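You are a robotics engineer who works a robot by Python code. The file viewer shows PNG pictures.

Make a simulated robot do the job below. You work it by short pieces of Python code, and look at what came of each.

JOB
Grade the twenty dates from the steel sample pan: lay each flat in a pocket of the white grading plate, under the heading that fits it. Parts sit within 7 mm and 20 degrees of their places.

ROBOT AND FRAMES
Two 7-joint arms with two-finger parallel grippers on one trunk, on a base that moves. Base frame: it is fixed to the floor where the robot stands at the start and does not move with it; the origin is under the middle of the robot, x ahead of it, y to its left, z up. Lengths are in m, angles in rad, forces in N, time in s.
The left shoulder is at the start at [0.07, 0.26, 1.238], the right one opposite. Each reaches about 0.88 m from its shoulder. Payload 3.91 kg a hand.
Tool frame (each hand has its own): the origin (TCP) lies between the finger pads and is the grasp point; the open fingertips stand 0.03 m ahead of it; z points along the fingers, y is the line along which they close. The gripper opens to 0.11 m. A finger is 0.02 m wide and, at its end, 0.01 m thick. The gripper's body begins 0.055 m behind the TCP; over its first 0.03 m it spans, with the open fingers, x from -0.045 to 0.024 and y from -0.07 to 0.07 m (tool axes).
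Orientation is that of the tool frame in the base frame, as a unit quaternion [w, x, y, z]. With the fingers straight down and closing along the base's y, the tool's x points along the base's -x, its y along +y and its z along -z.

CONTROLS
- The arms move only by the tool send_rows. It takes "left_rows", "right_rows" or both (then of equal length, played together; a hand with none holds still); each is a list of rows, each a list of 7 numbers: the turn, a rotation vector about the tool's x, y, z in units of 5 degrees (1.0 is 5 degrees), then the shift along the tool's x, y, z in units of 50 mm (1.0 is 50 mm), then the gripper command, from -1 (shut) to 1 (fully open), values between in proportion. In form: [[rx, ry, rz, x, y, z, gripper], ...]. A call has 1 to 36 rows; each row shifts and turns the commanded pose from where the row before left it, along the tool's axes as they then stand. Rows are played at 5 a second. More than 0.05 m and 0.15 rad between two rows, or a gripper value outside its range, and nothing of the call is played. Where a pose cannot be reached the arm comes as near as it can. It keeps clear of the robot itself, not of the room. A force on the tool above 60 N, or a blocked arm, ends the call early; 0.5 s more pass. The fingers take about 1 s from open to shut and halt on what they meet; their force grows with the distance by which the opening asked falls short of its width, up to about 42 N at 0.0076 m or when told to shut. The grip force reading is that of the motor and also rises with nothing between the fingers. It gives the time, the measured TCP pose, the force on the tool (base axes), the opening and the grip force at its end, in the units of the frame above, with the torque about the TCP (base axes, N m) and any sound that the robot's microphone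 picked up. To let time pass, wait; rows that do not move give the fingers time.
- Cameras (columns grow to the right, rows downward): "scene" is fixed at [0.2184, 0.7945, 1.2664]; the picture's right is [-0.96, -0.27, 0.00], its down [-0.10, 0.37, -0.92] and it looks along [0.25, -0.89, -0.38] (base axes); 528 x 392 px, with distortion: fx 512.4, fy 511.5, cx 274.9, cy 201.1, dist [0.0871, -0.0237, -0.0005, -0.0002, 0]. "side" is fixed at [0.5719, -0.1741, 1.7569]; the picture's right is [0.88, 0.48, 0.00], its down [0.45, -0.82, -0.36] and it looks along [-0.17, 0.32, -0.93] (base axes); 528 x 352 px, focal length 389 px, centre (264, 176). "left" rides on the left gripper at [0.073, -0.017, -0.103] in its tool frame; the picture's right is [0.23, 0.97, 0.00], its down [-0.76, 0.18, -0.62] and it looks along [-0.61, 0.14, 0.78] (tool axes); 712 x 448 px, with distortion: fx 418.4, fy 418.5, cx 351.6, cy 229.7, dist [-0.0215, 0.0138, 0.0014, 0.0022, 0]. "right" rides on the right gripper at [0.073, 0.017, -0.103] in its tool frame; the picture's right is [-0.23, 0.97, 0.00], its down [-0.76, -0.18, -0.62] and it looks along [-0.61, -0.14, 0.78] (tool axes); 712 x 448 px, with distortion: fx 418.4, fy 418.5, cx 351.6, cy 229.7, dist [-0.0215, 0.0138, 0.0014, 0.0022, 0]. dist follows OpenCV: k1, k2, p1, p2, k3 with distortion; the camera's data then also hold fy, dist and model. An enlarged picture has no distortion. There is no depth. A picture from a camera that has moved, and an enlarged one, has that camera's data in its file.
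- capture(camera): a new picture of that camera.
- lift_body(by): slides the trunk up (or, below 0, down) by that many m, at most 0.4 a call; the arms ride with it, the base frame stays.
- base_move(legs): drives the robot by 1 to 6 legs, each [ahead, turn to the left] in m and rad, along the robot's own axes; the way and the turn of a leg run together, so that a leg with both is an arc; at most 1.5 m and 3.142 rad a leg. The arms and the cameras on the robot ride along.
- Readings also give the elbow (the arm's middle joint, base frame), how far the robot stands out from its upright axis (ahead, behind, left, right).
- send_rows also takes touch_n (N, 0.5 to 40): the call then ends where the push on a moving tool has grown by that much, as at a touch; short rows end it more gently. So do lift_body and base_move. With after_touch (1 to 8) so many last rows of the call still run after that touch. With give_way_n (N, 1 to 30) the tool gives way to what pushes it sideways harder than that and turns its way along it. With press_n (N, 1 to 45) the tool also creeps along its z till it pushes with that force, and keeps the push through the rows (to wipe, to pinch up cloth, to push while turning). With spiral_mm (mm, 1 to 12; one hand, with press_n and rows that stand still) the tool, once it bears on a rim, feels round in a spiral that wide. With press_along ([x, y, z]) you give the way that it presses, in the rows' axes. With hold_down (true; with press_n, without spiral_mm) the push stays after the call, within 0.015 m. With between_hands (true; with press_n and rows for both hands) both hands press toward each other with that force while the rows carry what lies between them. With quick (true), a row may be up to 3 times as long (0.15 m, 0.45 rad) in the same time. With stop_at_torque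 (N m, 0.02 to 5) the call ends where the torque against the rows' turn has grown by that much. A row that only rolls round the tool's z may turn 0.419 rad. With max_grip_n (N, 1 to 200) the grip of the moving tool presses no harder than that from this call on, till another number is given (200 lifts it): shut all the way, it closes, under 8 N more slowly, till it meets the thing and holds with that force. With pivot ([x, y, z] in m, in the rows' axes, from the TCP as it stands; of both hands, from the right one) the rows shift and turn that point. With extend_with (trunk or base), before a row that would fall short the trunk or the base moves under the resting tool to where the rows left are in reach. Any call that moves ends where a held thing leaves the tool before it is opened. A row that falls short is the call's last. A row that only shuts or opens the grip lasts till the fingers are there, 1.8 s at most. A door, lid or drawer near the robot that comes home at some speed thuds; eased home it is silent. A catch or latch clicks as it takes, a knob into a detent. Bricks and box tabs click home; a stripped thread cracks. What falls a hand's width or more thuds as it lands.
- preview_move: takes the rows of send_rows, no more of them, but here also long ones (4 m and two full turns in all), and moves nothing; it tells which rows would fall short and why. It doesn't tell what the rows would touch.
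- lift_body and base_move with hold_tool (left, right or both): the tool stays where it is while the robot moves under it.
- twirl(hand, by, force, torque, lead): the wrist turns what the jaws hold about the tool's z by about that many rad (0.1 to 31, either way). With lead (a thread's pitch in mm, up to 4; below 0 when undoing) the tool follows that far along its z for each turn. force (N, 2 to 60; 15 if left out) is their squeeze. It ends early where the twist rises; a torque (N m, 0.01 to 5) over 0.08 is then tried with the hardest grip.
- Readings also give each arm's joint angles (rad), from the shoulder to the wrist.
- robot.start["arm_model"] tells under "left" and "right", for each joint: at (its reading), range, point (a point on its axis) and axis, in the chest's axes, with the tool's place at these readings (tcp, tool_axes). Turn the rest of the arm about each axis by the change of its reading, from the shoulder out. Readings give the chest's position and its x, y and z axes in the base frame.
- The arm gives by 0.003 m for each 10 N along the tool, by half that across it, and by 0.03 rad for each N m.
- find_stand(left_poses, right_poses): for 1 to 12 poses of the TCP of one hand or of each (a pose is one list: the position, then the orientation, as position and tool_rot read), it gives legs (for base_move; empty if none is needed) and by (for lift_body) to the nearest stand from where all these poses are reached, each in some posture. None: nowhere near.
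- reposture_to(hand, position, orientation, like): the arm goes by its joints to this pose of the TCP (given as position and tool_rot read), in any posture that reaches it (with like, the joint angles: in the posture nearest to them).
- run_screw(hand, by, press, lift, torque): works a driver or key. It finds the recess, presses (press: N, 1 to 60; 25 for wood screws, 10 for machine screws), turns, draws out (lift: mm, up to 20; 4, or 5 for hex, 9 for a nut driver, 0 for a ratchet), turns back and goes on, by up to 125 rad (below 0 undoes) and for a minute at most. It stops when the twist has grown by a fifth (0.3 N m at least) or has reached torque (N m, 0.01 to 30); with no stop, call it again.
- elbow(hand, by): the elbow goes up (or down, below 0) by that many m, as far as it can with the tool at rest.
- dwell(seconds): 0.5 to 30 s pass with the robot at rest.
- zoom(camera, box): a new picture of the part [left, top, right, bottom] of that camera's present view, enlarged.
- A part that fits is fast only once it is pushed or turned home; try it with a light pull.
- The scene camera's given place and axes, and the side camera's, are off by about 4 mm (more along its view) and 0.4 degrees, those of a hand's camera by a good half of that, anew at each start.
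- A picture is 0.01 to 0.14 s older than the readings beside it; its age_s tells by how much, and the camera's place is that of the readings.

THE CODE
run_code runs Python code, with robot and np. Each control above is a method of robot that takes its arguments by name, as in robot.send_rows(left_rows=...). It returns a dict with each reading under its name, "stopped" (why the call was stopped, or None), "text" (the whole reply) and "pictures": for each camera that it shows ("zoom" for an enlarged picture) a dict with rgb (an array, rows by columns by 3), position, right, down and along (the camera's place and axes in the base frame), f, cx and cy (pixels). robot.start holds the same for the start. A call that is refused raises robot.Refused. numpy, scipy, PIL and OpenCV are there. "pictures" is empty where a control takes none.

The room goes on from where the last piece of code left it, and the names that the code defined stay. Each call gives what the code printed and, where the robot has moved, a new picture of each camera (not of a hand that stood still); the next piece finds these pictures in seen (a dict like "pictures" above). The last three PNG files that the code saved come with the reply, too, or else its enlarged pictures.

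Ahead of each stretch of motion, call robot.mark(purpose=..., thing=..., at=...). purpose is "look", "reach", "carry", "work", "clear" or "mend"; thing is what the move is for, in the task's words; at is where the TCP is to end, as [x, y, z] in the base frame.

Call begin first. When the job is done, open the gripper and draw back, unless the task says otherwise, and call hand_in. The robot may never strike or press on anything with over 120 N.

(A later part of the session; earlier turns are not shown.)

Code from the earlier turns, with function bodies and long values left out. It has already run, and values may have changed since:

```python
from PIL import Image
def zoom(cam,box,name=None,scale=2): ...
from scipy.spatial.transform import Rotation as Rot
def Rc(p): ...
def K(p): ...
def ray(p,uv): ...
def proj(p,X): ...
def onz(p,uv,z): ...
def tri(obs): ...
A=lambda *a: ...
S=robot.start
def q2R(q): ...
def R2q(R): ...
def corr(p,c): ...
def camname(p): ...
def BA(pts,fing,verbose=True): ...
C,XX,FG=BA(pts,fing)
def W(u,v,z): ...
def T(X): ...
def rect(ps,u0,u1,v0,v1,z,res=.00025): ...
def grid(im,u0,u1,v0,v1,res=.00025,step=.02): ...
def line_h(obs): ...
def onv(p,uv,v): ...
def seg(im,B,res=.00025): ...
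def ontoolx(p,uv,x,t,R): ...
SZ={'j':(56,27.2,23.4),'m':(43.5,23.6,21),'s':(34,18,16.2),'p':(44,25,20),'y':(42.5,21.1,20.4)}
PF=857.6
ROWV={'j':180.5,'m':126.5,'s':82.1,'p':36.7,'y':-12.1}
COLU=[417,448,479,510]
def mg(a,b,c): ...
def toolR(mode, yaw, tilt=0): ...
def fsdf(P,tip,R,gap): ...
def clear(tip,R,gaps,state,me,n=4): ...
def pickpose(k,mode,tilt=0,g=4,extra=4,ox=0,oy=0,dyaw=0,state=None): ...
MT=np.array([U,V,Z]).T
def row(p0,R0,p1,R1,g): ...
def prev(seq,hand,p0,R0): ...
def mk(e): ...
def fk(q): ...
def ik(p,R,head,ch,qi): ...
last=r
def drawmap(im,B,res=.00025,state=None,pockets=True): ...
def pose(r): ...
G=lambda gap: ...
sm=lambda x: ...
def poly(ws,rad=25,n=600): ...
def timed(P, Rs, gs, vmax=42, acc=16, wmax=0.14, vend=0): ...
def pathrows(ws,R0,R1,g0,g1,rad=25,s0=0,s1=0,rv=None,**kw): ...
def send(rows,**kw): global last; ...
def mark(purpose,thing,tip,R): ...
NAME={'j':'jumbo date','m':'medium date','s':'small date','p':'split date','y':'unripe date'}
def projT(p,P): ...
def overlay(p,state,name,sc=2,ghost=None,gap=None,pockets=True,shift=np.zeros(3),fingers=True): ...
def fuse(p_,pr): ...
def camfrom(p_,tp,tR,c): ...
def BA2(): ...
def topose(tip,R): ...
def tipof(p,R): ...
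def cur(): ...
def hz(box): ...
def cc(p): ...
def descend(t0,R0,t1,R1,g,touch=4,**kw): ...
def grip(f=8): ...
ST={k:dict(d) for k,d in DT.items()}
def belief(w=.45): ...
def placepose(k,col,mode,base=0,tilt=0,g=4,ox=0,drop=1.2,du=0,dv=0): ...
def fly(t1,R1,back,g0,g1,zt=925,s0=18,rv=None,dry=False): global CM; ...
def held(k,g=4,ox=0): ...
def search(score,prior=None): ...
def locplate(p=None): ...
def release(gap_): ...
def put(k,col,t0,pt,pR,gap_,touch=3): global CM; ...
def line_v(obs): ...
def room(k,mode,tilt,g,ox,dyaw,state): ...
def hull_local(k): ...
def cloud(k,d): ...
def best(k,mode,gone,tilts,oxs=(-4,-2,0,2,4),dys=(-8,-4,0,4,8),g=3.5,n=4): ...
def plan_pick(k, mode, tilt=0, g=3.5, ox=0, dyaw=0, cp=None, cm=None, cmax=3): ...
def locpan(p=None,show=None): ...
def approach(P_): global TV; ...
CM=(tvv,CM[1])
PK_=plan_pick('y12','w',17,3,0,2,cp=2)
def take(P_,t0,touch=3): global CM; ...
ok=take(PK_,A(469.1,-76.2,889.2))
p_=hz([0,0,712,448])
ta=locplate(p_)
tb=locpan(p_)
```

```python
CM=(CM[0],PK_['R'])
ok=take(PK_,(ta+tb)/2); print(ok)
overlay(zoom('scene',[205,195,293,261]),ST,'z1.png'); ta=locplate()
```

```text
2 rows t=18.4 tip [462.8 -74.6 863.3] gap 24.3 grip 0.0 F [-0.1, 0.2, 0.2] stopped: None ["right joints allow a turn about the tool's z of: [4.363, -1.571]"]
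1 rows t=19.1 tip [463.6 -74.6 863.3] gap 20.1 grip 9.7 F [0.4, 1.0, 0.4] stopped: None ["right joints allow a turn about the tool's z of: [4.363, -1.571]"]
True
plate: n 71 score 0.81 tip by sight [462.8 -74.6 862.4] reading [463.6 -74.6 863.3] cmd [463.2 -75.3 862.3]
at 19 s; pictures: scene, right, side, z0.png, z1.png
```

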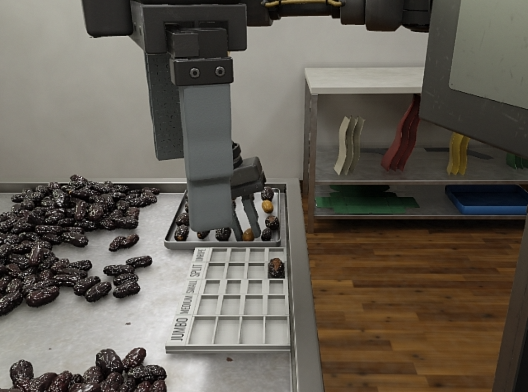

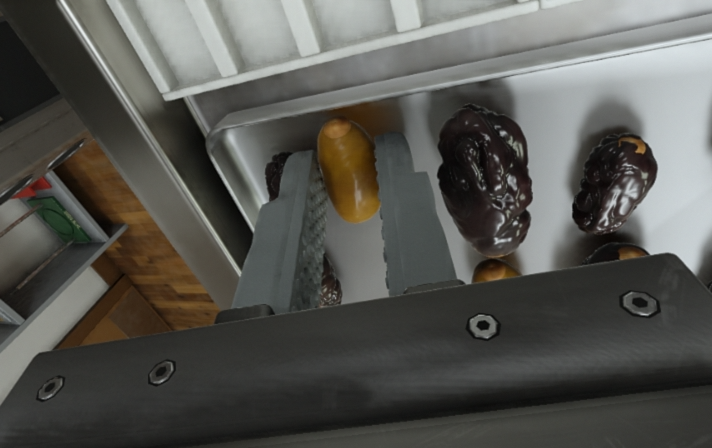

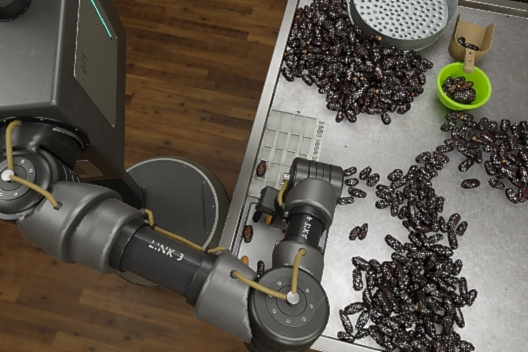

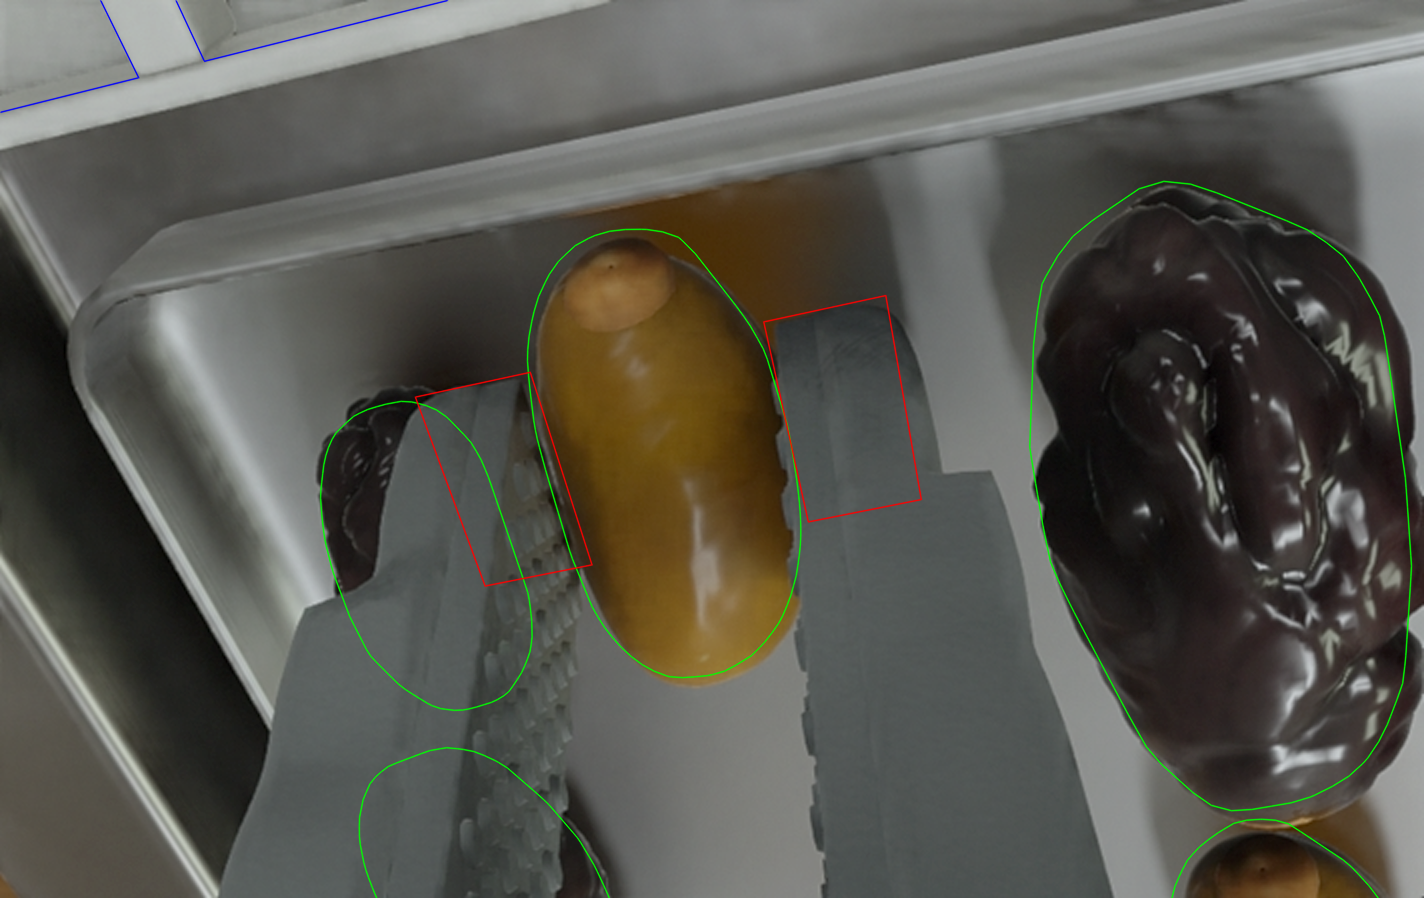

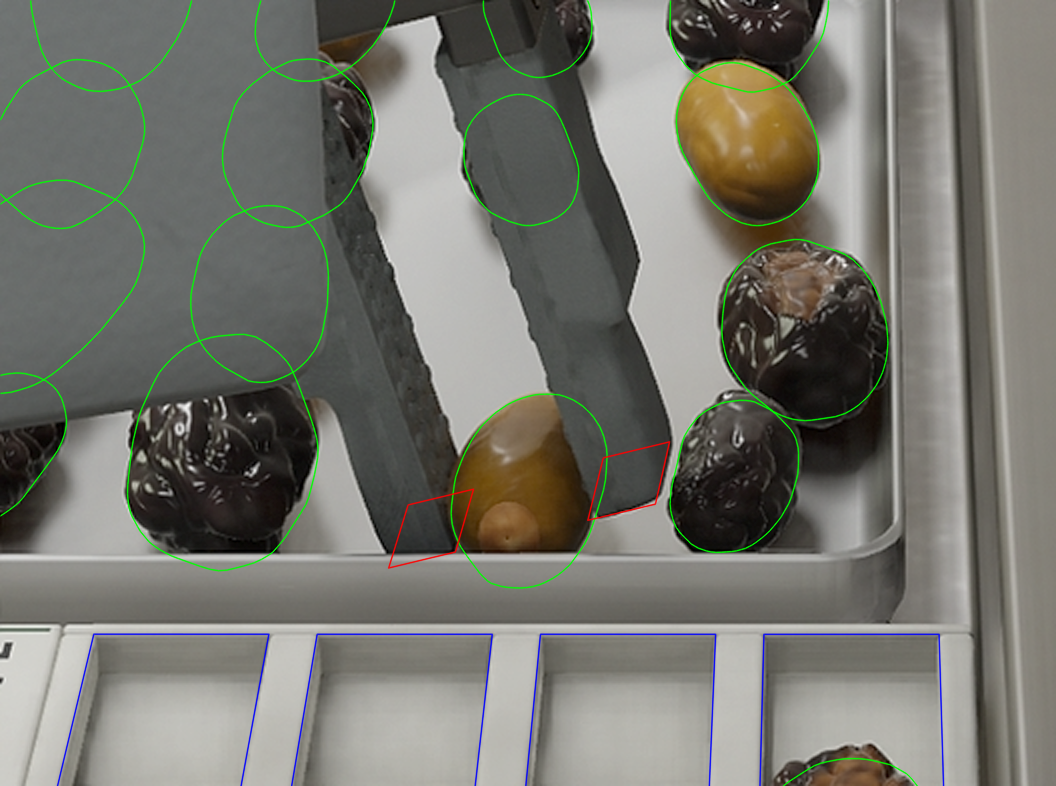

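```python
def plan_place(P_,col,tilts=(0,),dus=(0,),dv=0,extra=2.6,cl=1.1,yaw=None):
    k=P_['k']; o=[]; yaw=(P_['dyaw'] if P_['mode']=='e' else P_['dyaw']*.5) if yaw is None else yaw
    for t in tilts:
        R=toolR(P_['mode'],yaw,t)
        if P_['mode']=='e': R=R@np.diag([-1,-1,1.])
        for du in dus:
            base=A(COLU[col]+du,ROWV[k[0]]+dv,PF+SZ[k[0]][2]/2)-R@P_['c']; lo,hi=.4,16
            f=lambda d:clear(base+[0,0,d],R,[P_['w']-1,P_['w']+extra],ST,k)
            for _ in range(7):
                m=(lo+hi)/2
                if min(f(m).values())>=cl: hi=m
                else: lo=m
            o.append((hi+.03*abs(t)+.3*abs(du),hi,t,du,base+[0,0,hi],R,f(hi)))
    b=min(o,key=lambda x:x[0]); print('place',k,col,'above floor %.1f'%b[1],'tilt',b[2],'du',b[3],b[6])
    return dict(k=k,col=col,tip=b[4],R=b[5],gap=P_['w']+extra,c=P_['c'],du=b[3],dv=dv)
def scbox(P,w=88):
    uv=proj(corr(S['pictures']['scene'],C['scene']),MT@P/1000)[0]; x,y=int(uv[0]-w/2),int(min(uv[1]-w*.375,391-w*.75)); return [x,y,x+w,y+int(w*.75)]
def heldst(Q,t):
    c=t+cur()[1]@Q['c']; return {Q['k']:dict(u=c[0],v=c[1],z=c[2],yaw=0)}
def look_place(Q):
    global TV
    TV=locplate(); sh=cur()[0]-TV
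    overlay(hz([150,20,570,284]),{**ST,**heldst(Q,TV)},'z0.png',shift=sh)
def carry(Q):
    ST.pop(Q['k'],None); mark('carry',NAME[Q['k'][0]],Q['tip'],Q['R'])
    r=fly(Q['tip'],Q['R'],14,-1,-1)
    if r is not None: look_place(Q)
def lay(Q,t0=None,touch=3):
    t0=(.7*TV+.3*CM[0]) if t0 is None else t0
    r=put(Q['k'],Q['col'],t0,Q['tip'],Q['R'],Q['gap'],touch)
    overlay(zoom('scene',scbox(Q['tip'])),{k:d for k,d in ST.items() if d['v']>-50},'z1.png',pockets=False)
    return Q['k'] in ST
PK_['c']=PK_['c']+[-.5,0,0]
Q=plan_place(PK_,0,(14,17,20,23),(0,1))
carry(Q); overlay(zoom('scene',scbox(Q['tip'])),heldst(Q,TV),'z1.png')
```

```text
place y12 0 above floor 7.0 tilt 20 du 0 {'plate': 1.1, 'rim': 1.5, 'p22': 18.2, 'panwall': 27.6}
7 rows t=21.0 tip [420.4 -10.  885.2] gap 20.1 grip 9.5 F [-0.7, 0.8, -0.2] stopped: None ["right joints allow a turn about the tool's z of: [4.363, -1.745]"]
aim [421.  -11.5 885. ] rot err [ 0.02 -0.05  0.12] [1.606, 0.464, -1.906, 1.951, -1.18, 0.255, -1.332]
plate: n 175 score 0.76 tip by sight [420.8 -10.9 885.5] reading [420.4 -10.  885.2] cmd [421.  -11.5 885. ]
at 21 s; pictures: scene, right, side, z0.png, z1.png
```

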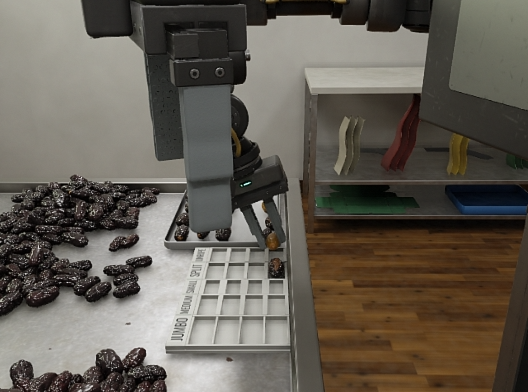

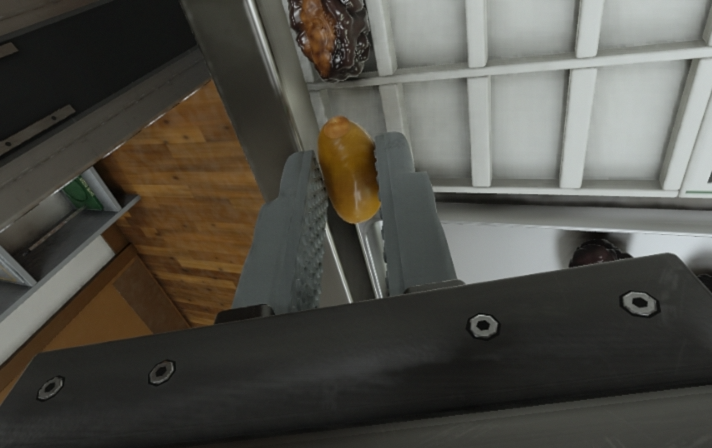

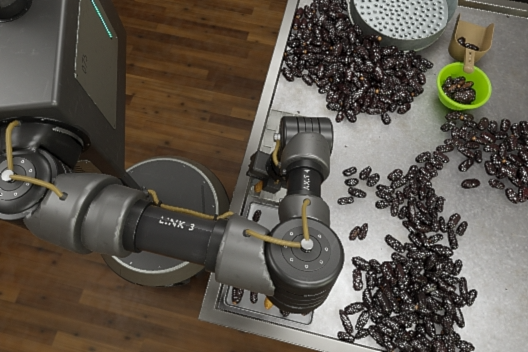

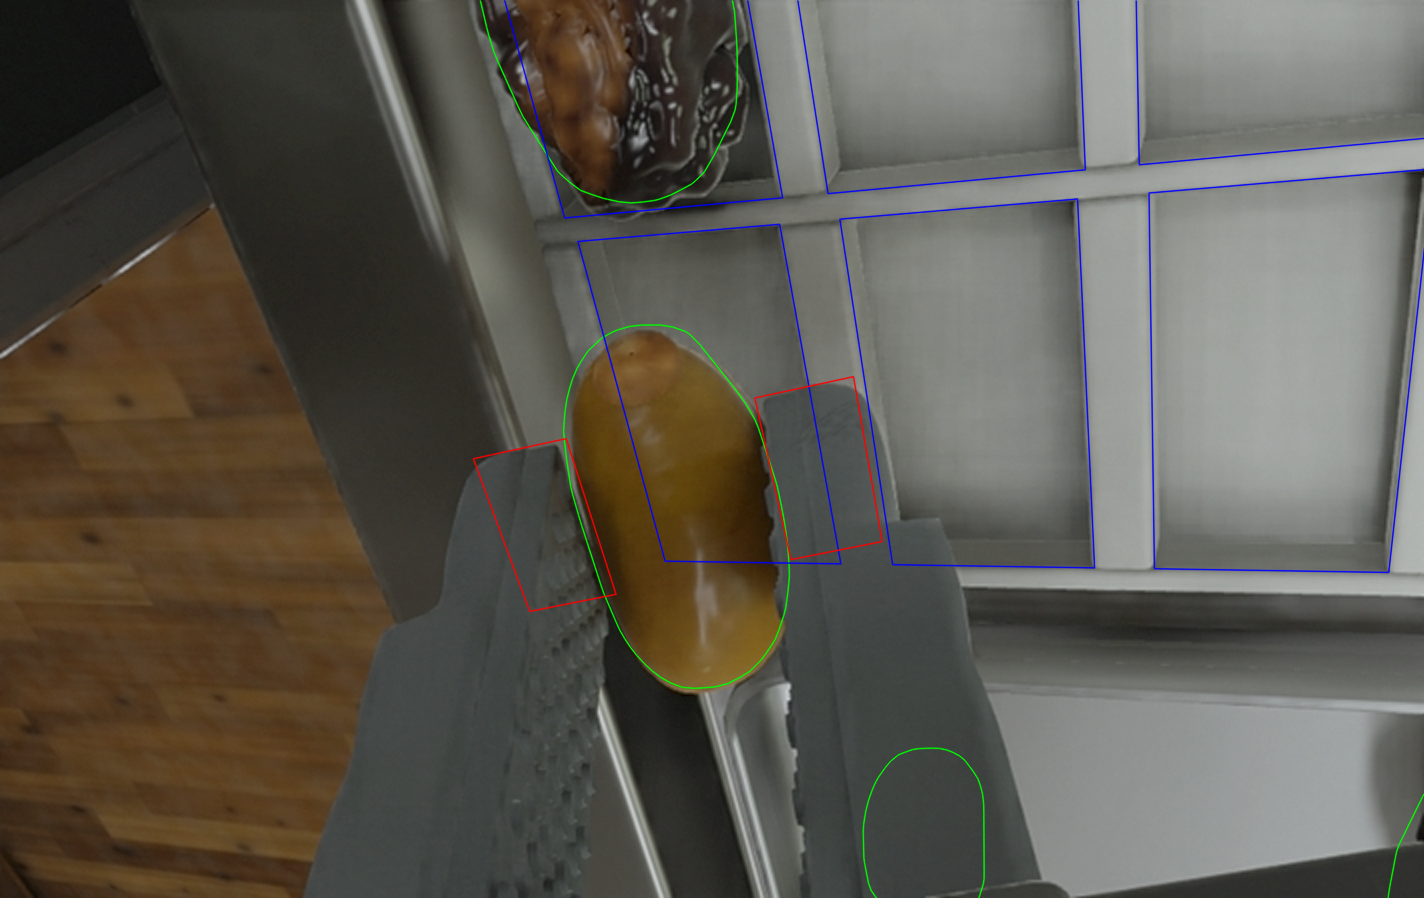

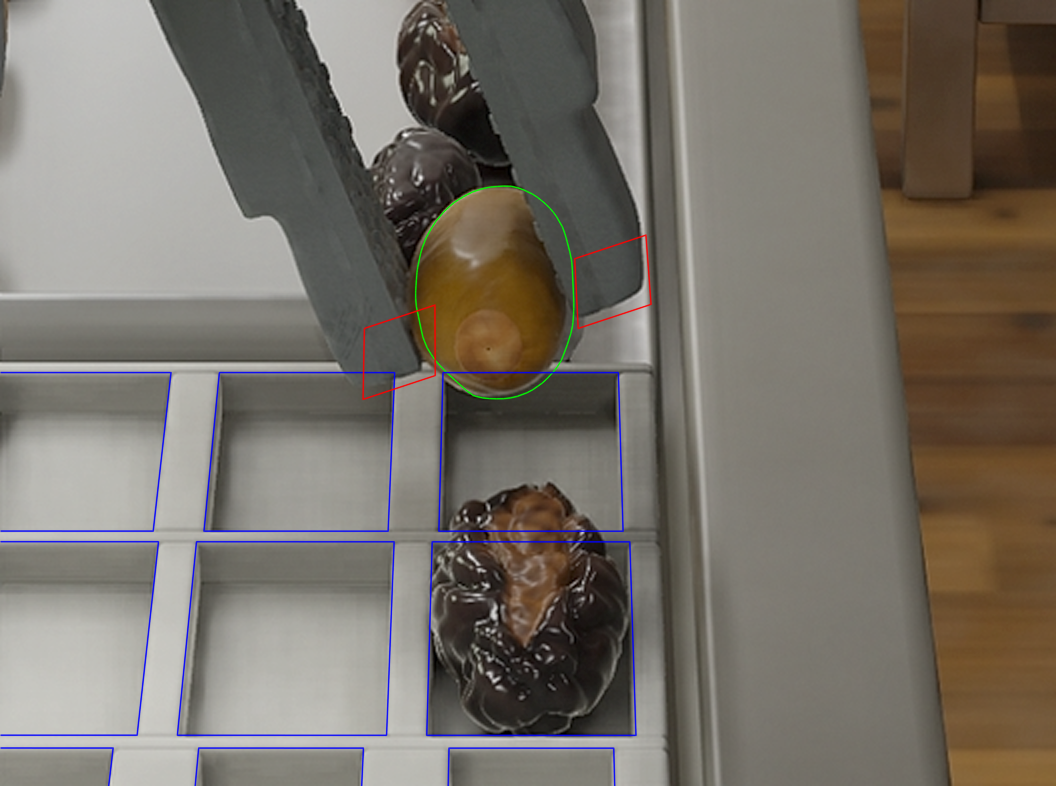

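```python
Q['gap']=24.5
print(lay(Q)); overlay(hz([150,20,570,284]),ST,'z0.png')
```

```text
3 rows t=22.0 tip [419.1 -11.5 871.8] gap 20.1 grip 9.4 F [0.4, 1.0, 0.6] stopped: None ["right joints allow a turn about the tool's z of: [4.363, -1.745]"]
1 rows t=22.5 tip [416.7 -11.7 872.6] gap 24.3 grip 0.1 F [-0.1, 0.6, -0.3] stopped: None ["right joints allow a turn about the tool's z of: [4.363, -1.745]"]
True
at 23 s; pictures: scene, right, side, z1.png, z0.png
```

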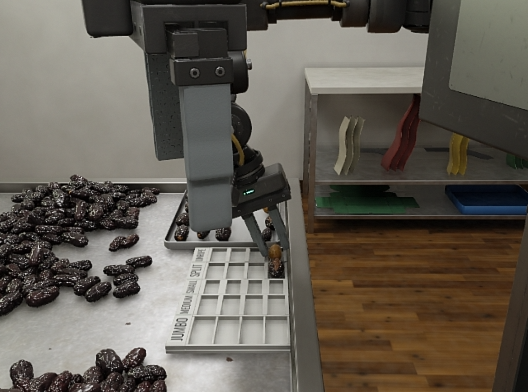

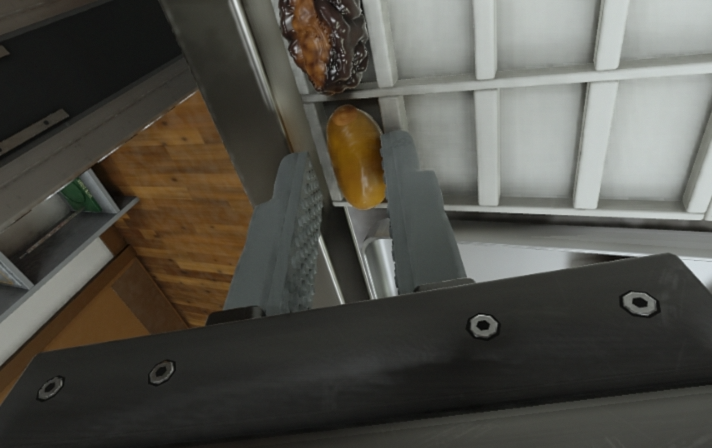

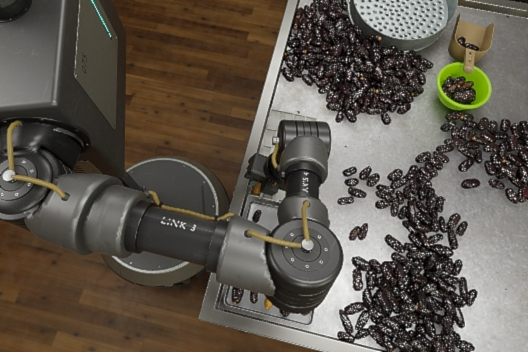

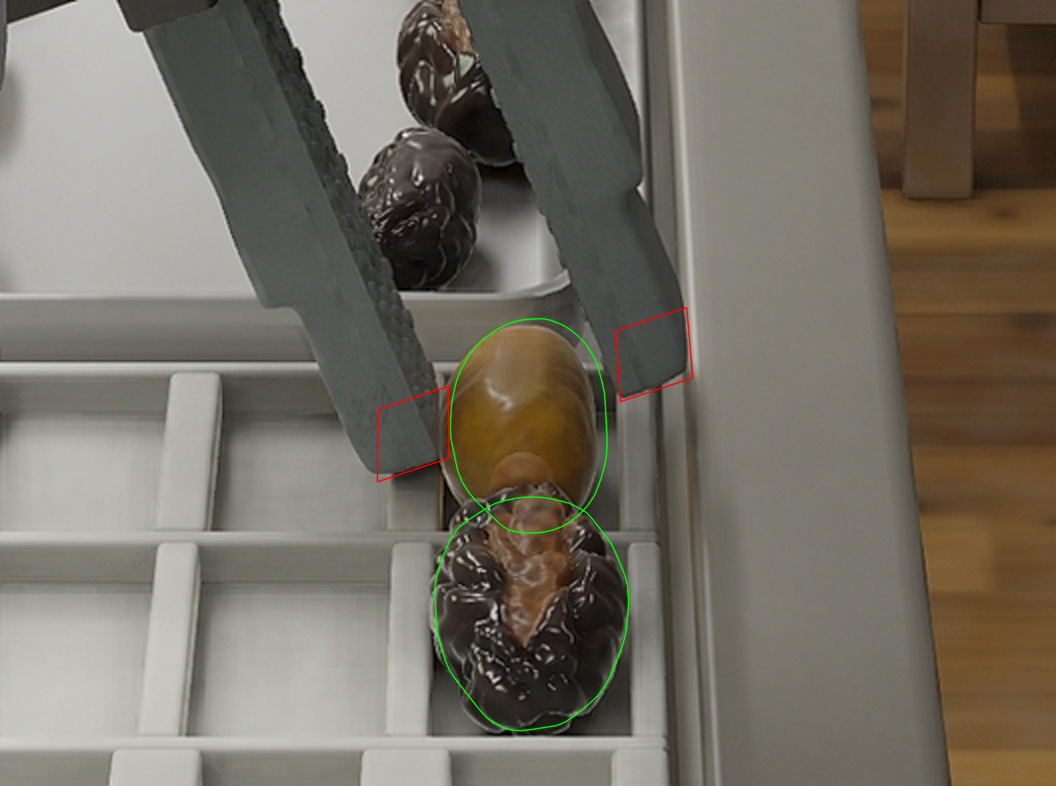

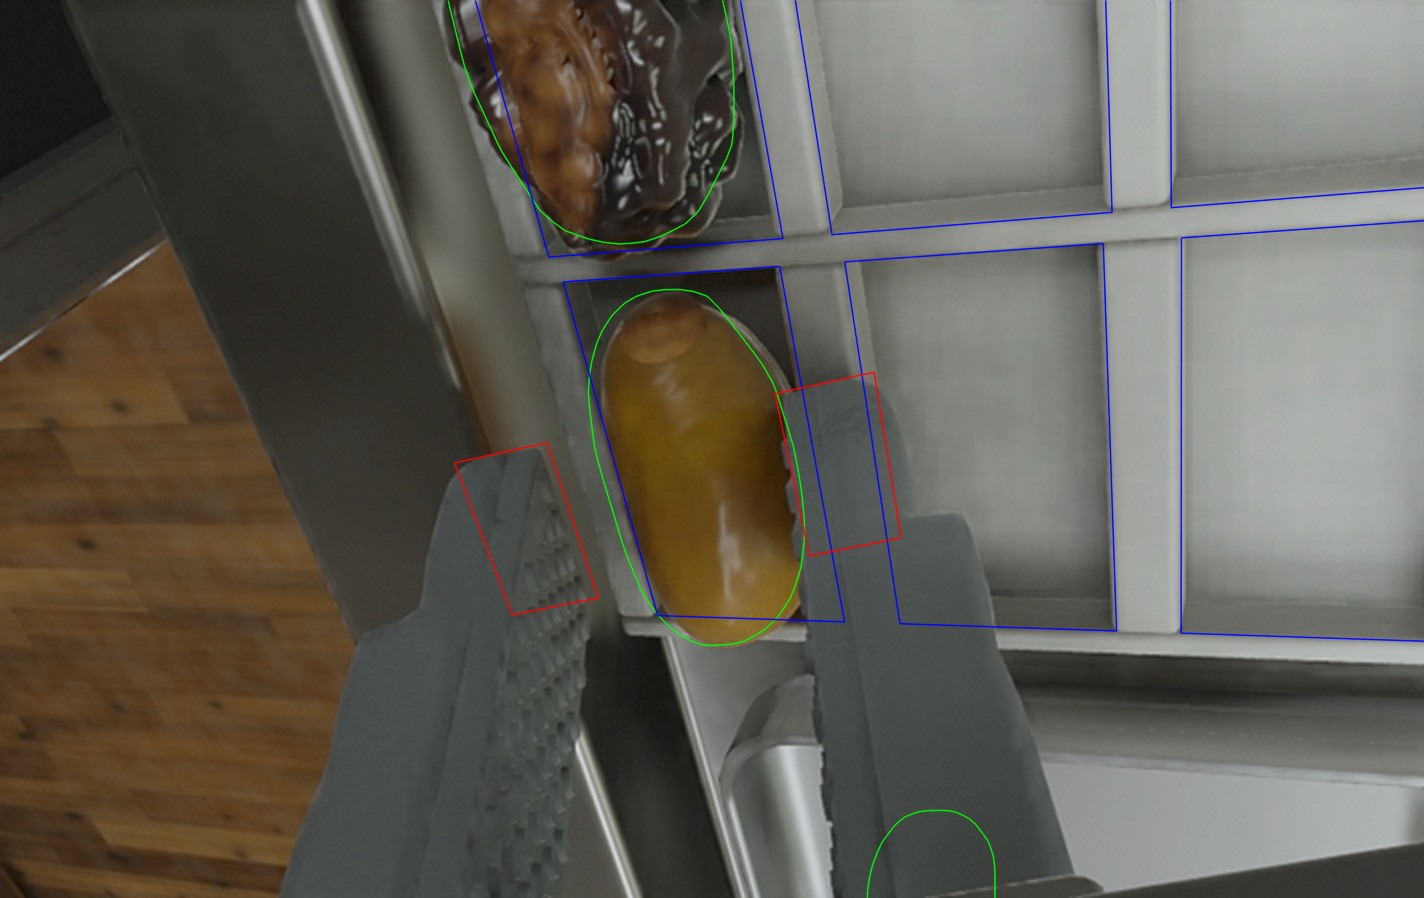

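```python
ST['y12']['u']=418.2
PK_=plan_pick('m33','e',0,4)
approach(PK_)
```

```text
m33 room 4.4 7.2 gap 48.5 width 43.3 {'y23': 2.2, 'y43': 4.2, 'floor': 6.5, 'j24': 11.3}
16 rows t=26.2 tip [ 509.6 -201.5  887.6] gap 48.0 grip 0.1 F [0.0, -0.2, -0.1] stopped: None ["right joints allow a turn about the tool's z of: [2.967, -2.967]"]
aim [ 507.6 -200.3  887.7] rot err [-0.11 -0.06 -0.02] [1.682, 0.981, -1.984, 2.15, -1.267, -0.119, -0.019]
pan: n 386 score 0.65 tip by sight [ 508.2 -201.   887. ] reading [ 509.6 -201.5  887.6] cmd [ 507.6 -200.3  887.7]
at 26 s; pictures: scene, right, side, z0.png
```

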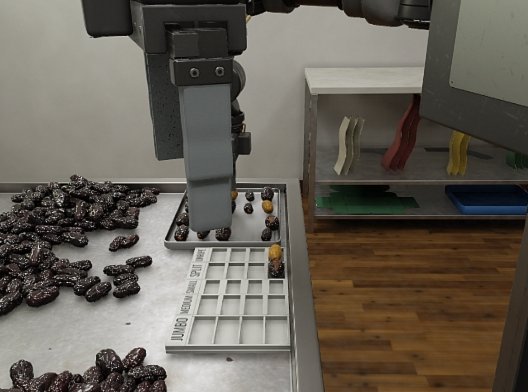

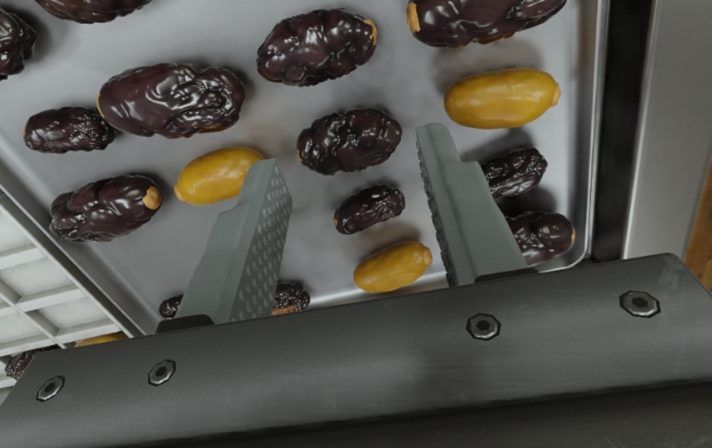

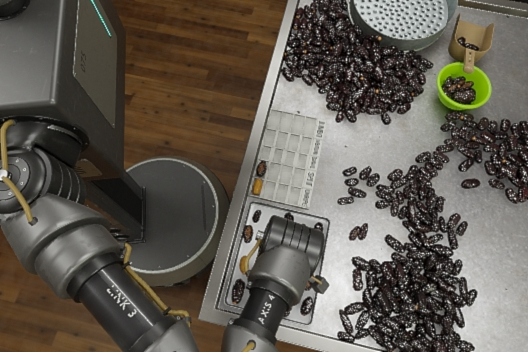

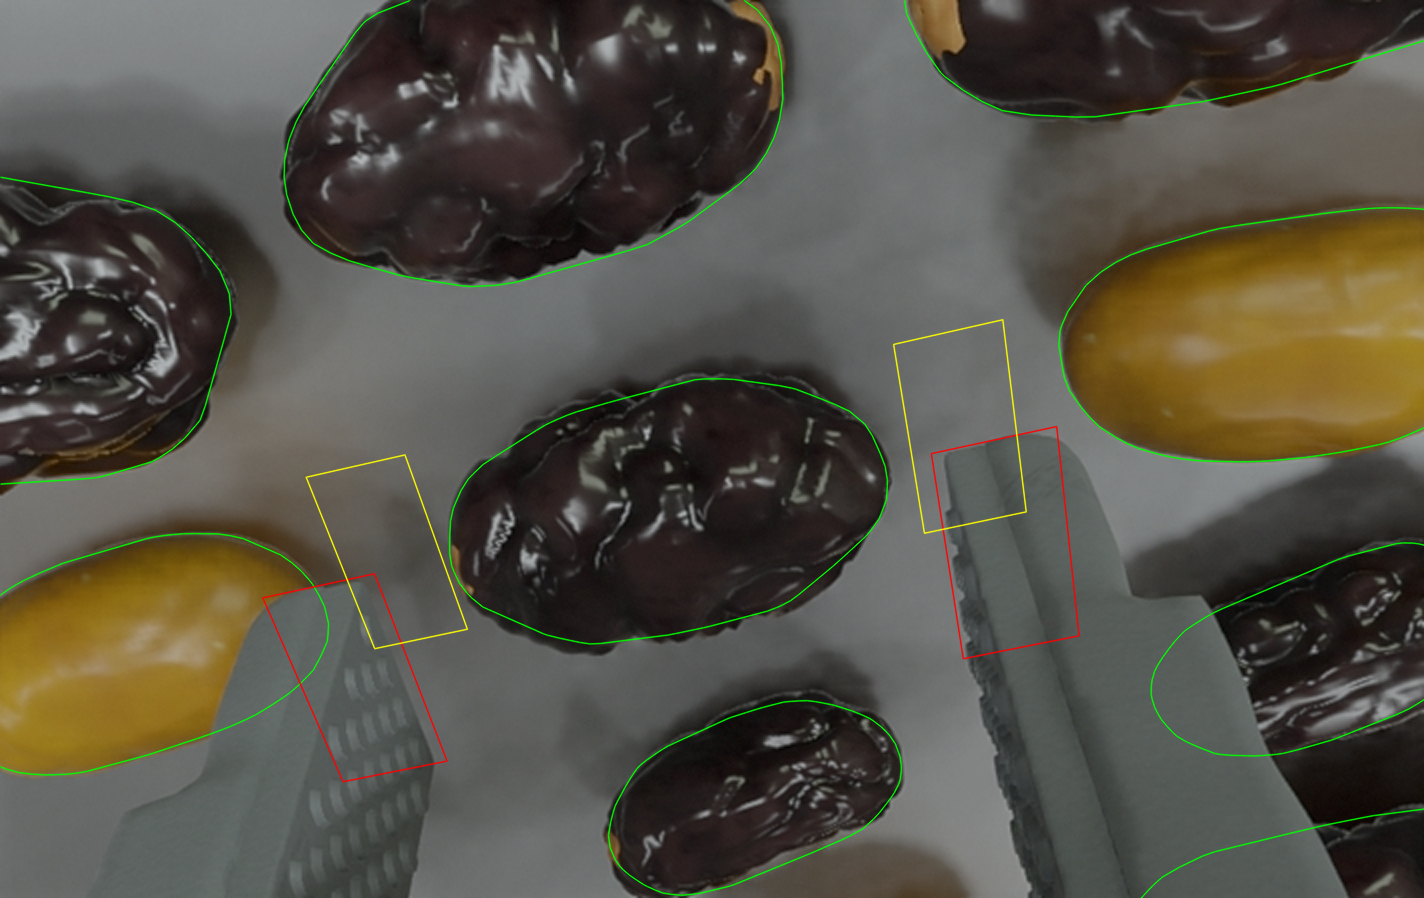

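```python
est=lambda:.7*TV+.3*CM[0]
Q=plan_place(PK_,0,cl=1.2)
if take(PK_,est()):
    carry(Q); overlay(zoom('scene',scbox(Q['tip'])),heldst(Q,TV),'z1.png')
```

```text
place m33 0 above floor 0.9 tilt 0 du 0 {'plate': 1.2, 'rim': 8.0}
6 rows t=27.9 tip [ 508.8 -200.7  862.6] gap 48.0 grip 0.2 F [0.3, 0.3, 0.3] stopped: None ["right joints allow a turn about the tool's z of: [2.967, -2.967]"]
1 rows t=29.9 tip [ 508.6 -200.5  862.3] gap 39.0 grip 11.0 F [0.7, 0.7, 0.2] stopped: None ["right joints allow a turn about the tool's z of: [2.967, -2.967]"]
13 rows t=33.0 tip [417.7 126.7 876.8] gap 38.6 grip 9.3 F [-0.1, 0.1, 0.9] stopped: None ["right joints allow a turn about the tool's z of: [2.443, -3.665]"]
aim [417.  126.5 879. ] rot err [-0.01  0.11  0.06] [1.642, 0.03, -1.929, 1.813, -1.208, -0.014, 0.548]
plate: n 294 score 0.78 tip by sight [416.6 126.5 876.8] reading [417.7 126.7 876.8] cmd [417.  126.5 879. ]
at 33 s; pictures: scene, right, side, z0.png, z1.png
```

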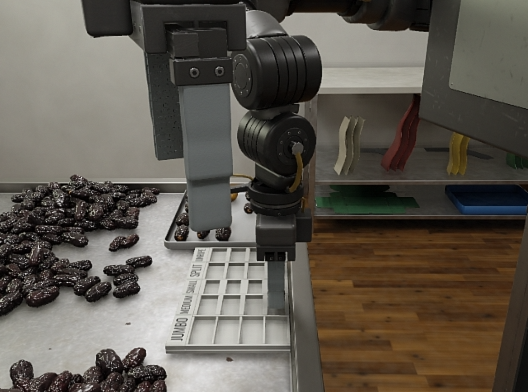

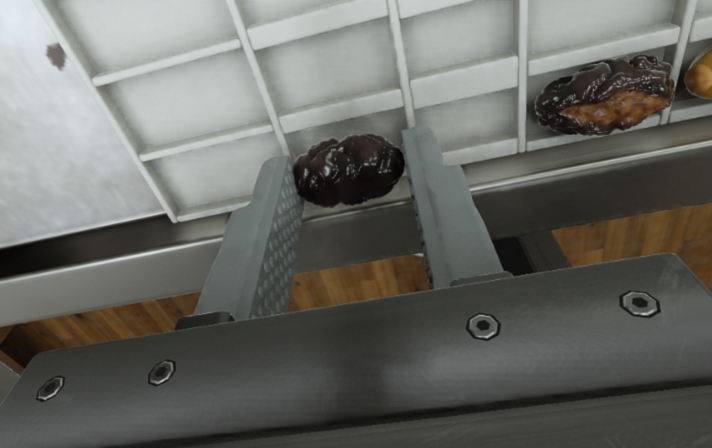

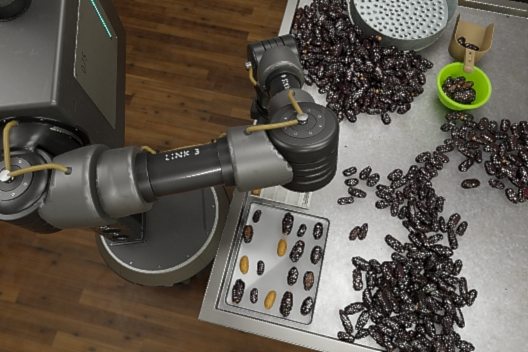

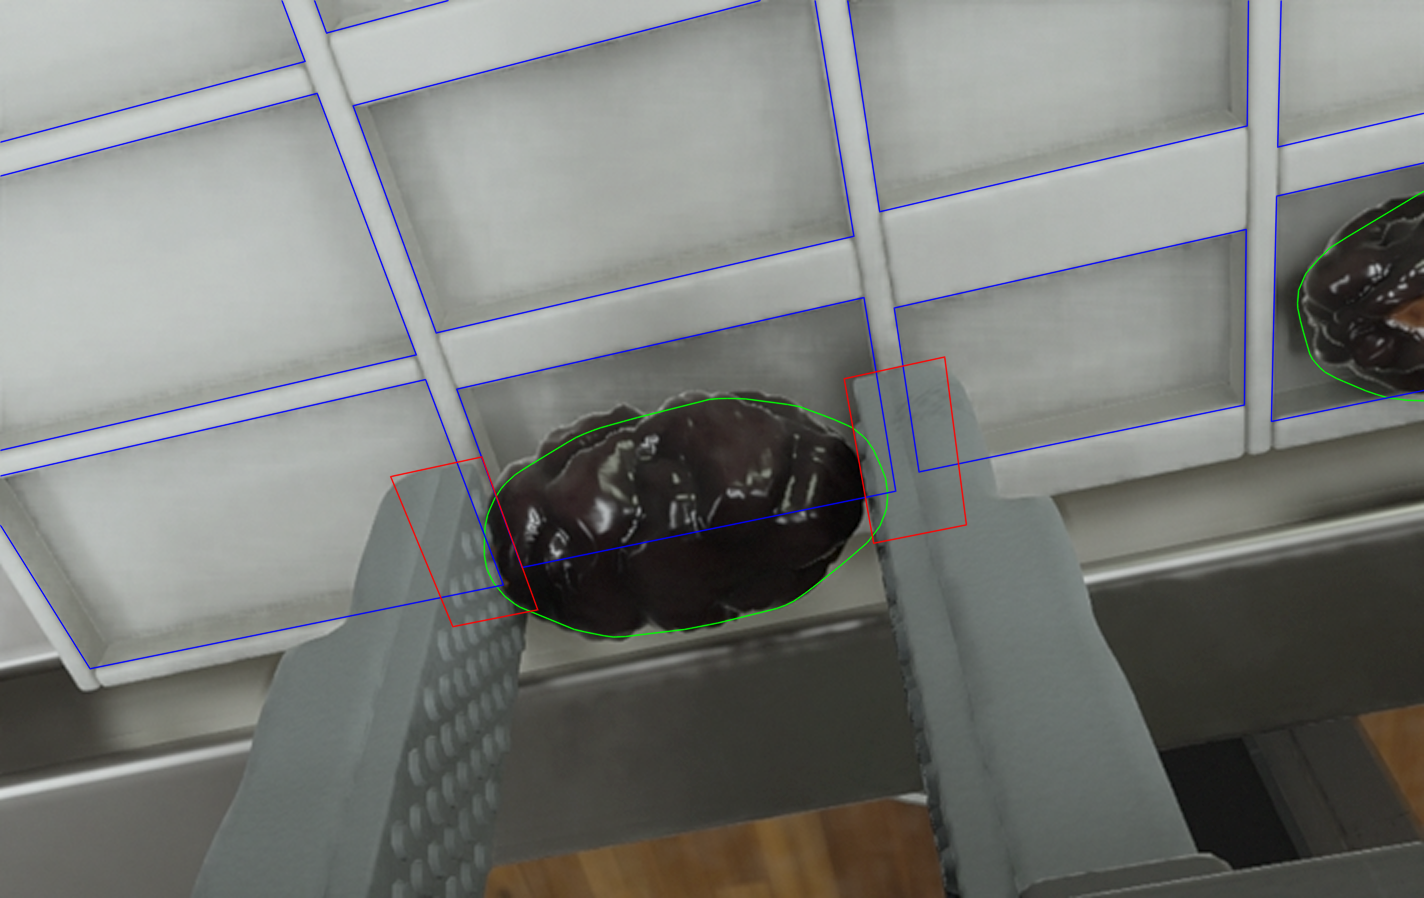

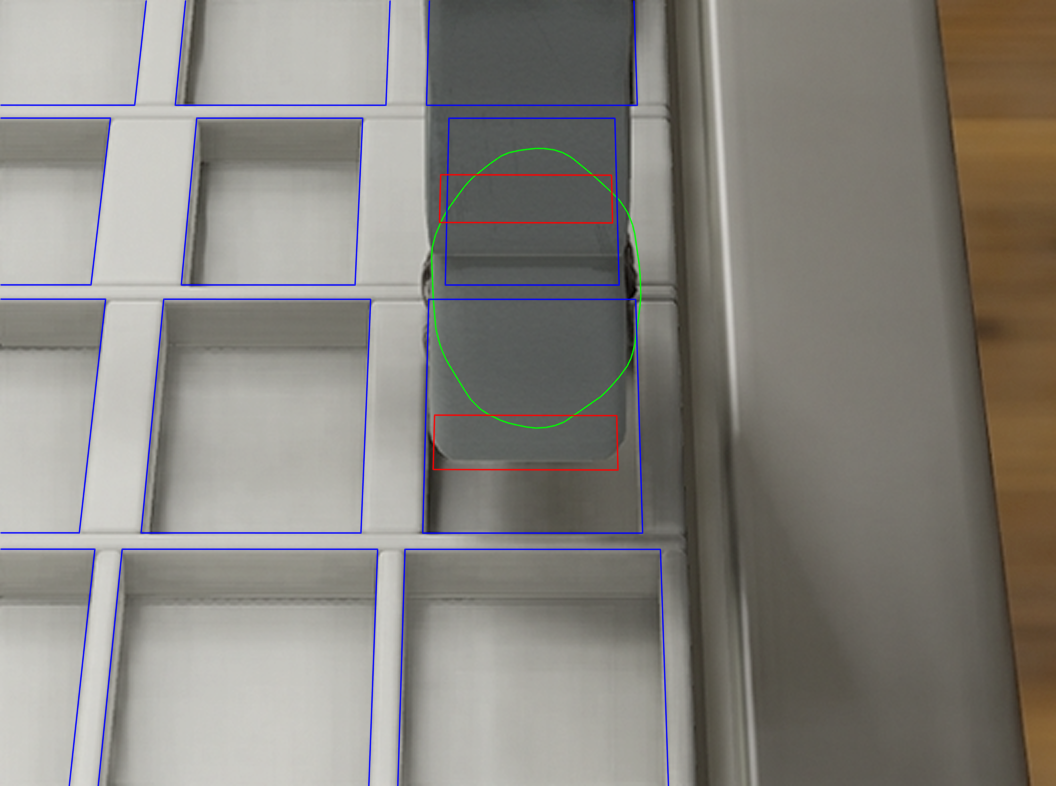

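```python
def est(): 
    t=.7*TV+.3*CM[0]; t[2]=.85*TV[2]+.15*CM[0][2]; return t
Q['gap']=47.5
if lay(Q,est()):
    overlay(hz([150,20,570,284]),ST,'z2.png')
    PK_=plan_pick('p25','e',0,4,0,4)
    approach(PK_)
    zoom('scene',[215,235,303,330],'z1.png',2)
```

```text
3 rows t=34.1 tip [417.7 127.  867.3] gap 38.6 grip 9.3 F [-0.4, -0.5, -1.0] stopped: None ["right joints allow a turn about the tool's z of: [2.443, -3.665]"]
1 rows t=34.9 tip [418.2 126.7 865.8] gap 47.8 grip 0.0 F [0.2, -0.6, -1.2] stopped: None ["right joints allow a turn about the tool's z of: [2.443, -3.665]"]
p25 room 2.0 5.9 gap 48.1 width 44.1 {'m15': 1.0, 'p35': 3.0, 'floor': 6.0, 'panwall': 6.3}
12 rows t=37.7 tip [ 587.7 -142.6  891.9] gap 47.8 grip 0.0 F [1.2, 0.0, 0.9] stopped: None ["right joints allow a turn about the tool's z of: [3.142, -2.793]"]
aim [ 586.8 -141.8  887.2] rot err [-0.   -0.05  0.06] [1.766, 0.754, -2.098, 1.826, -1.157, 0.042, -0.176]
pan: n 233 score 0.38 tip by sight [ 585.3 -142.6  889.5] reading [ 587.7 -142.6  891.9] cmd [ 586.8 -141.8  887.2]
at 38 s; pictures: scene, right, side, z2.png, z0.png, z1.png
```

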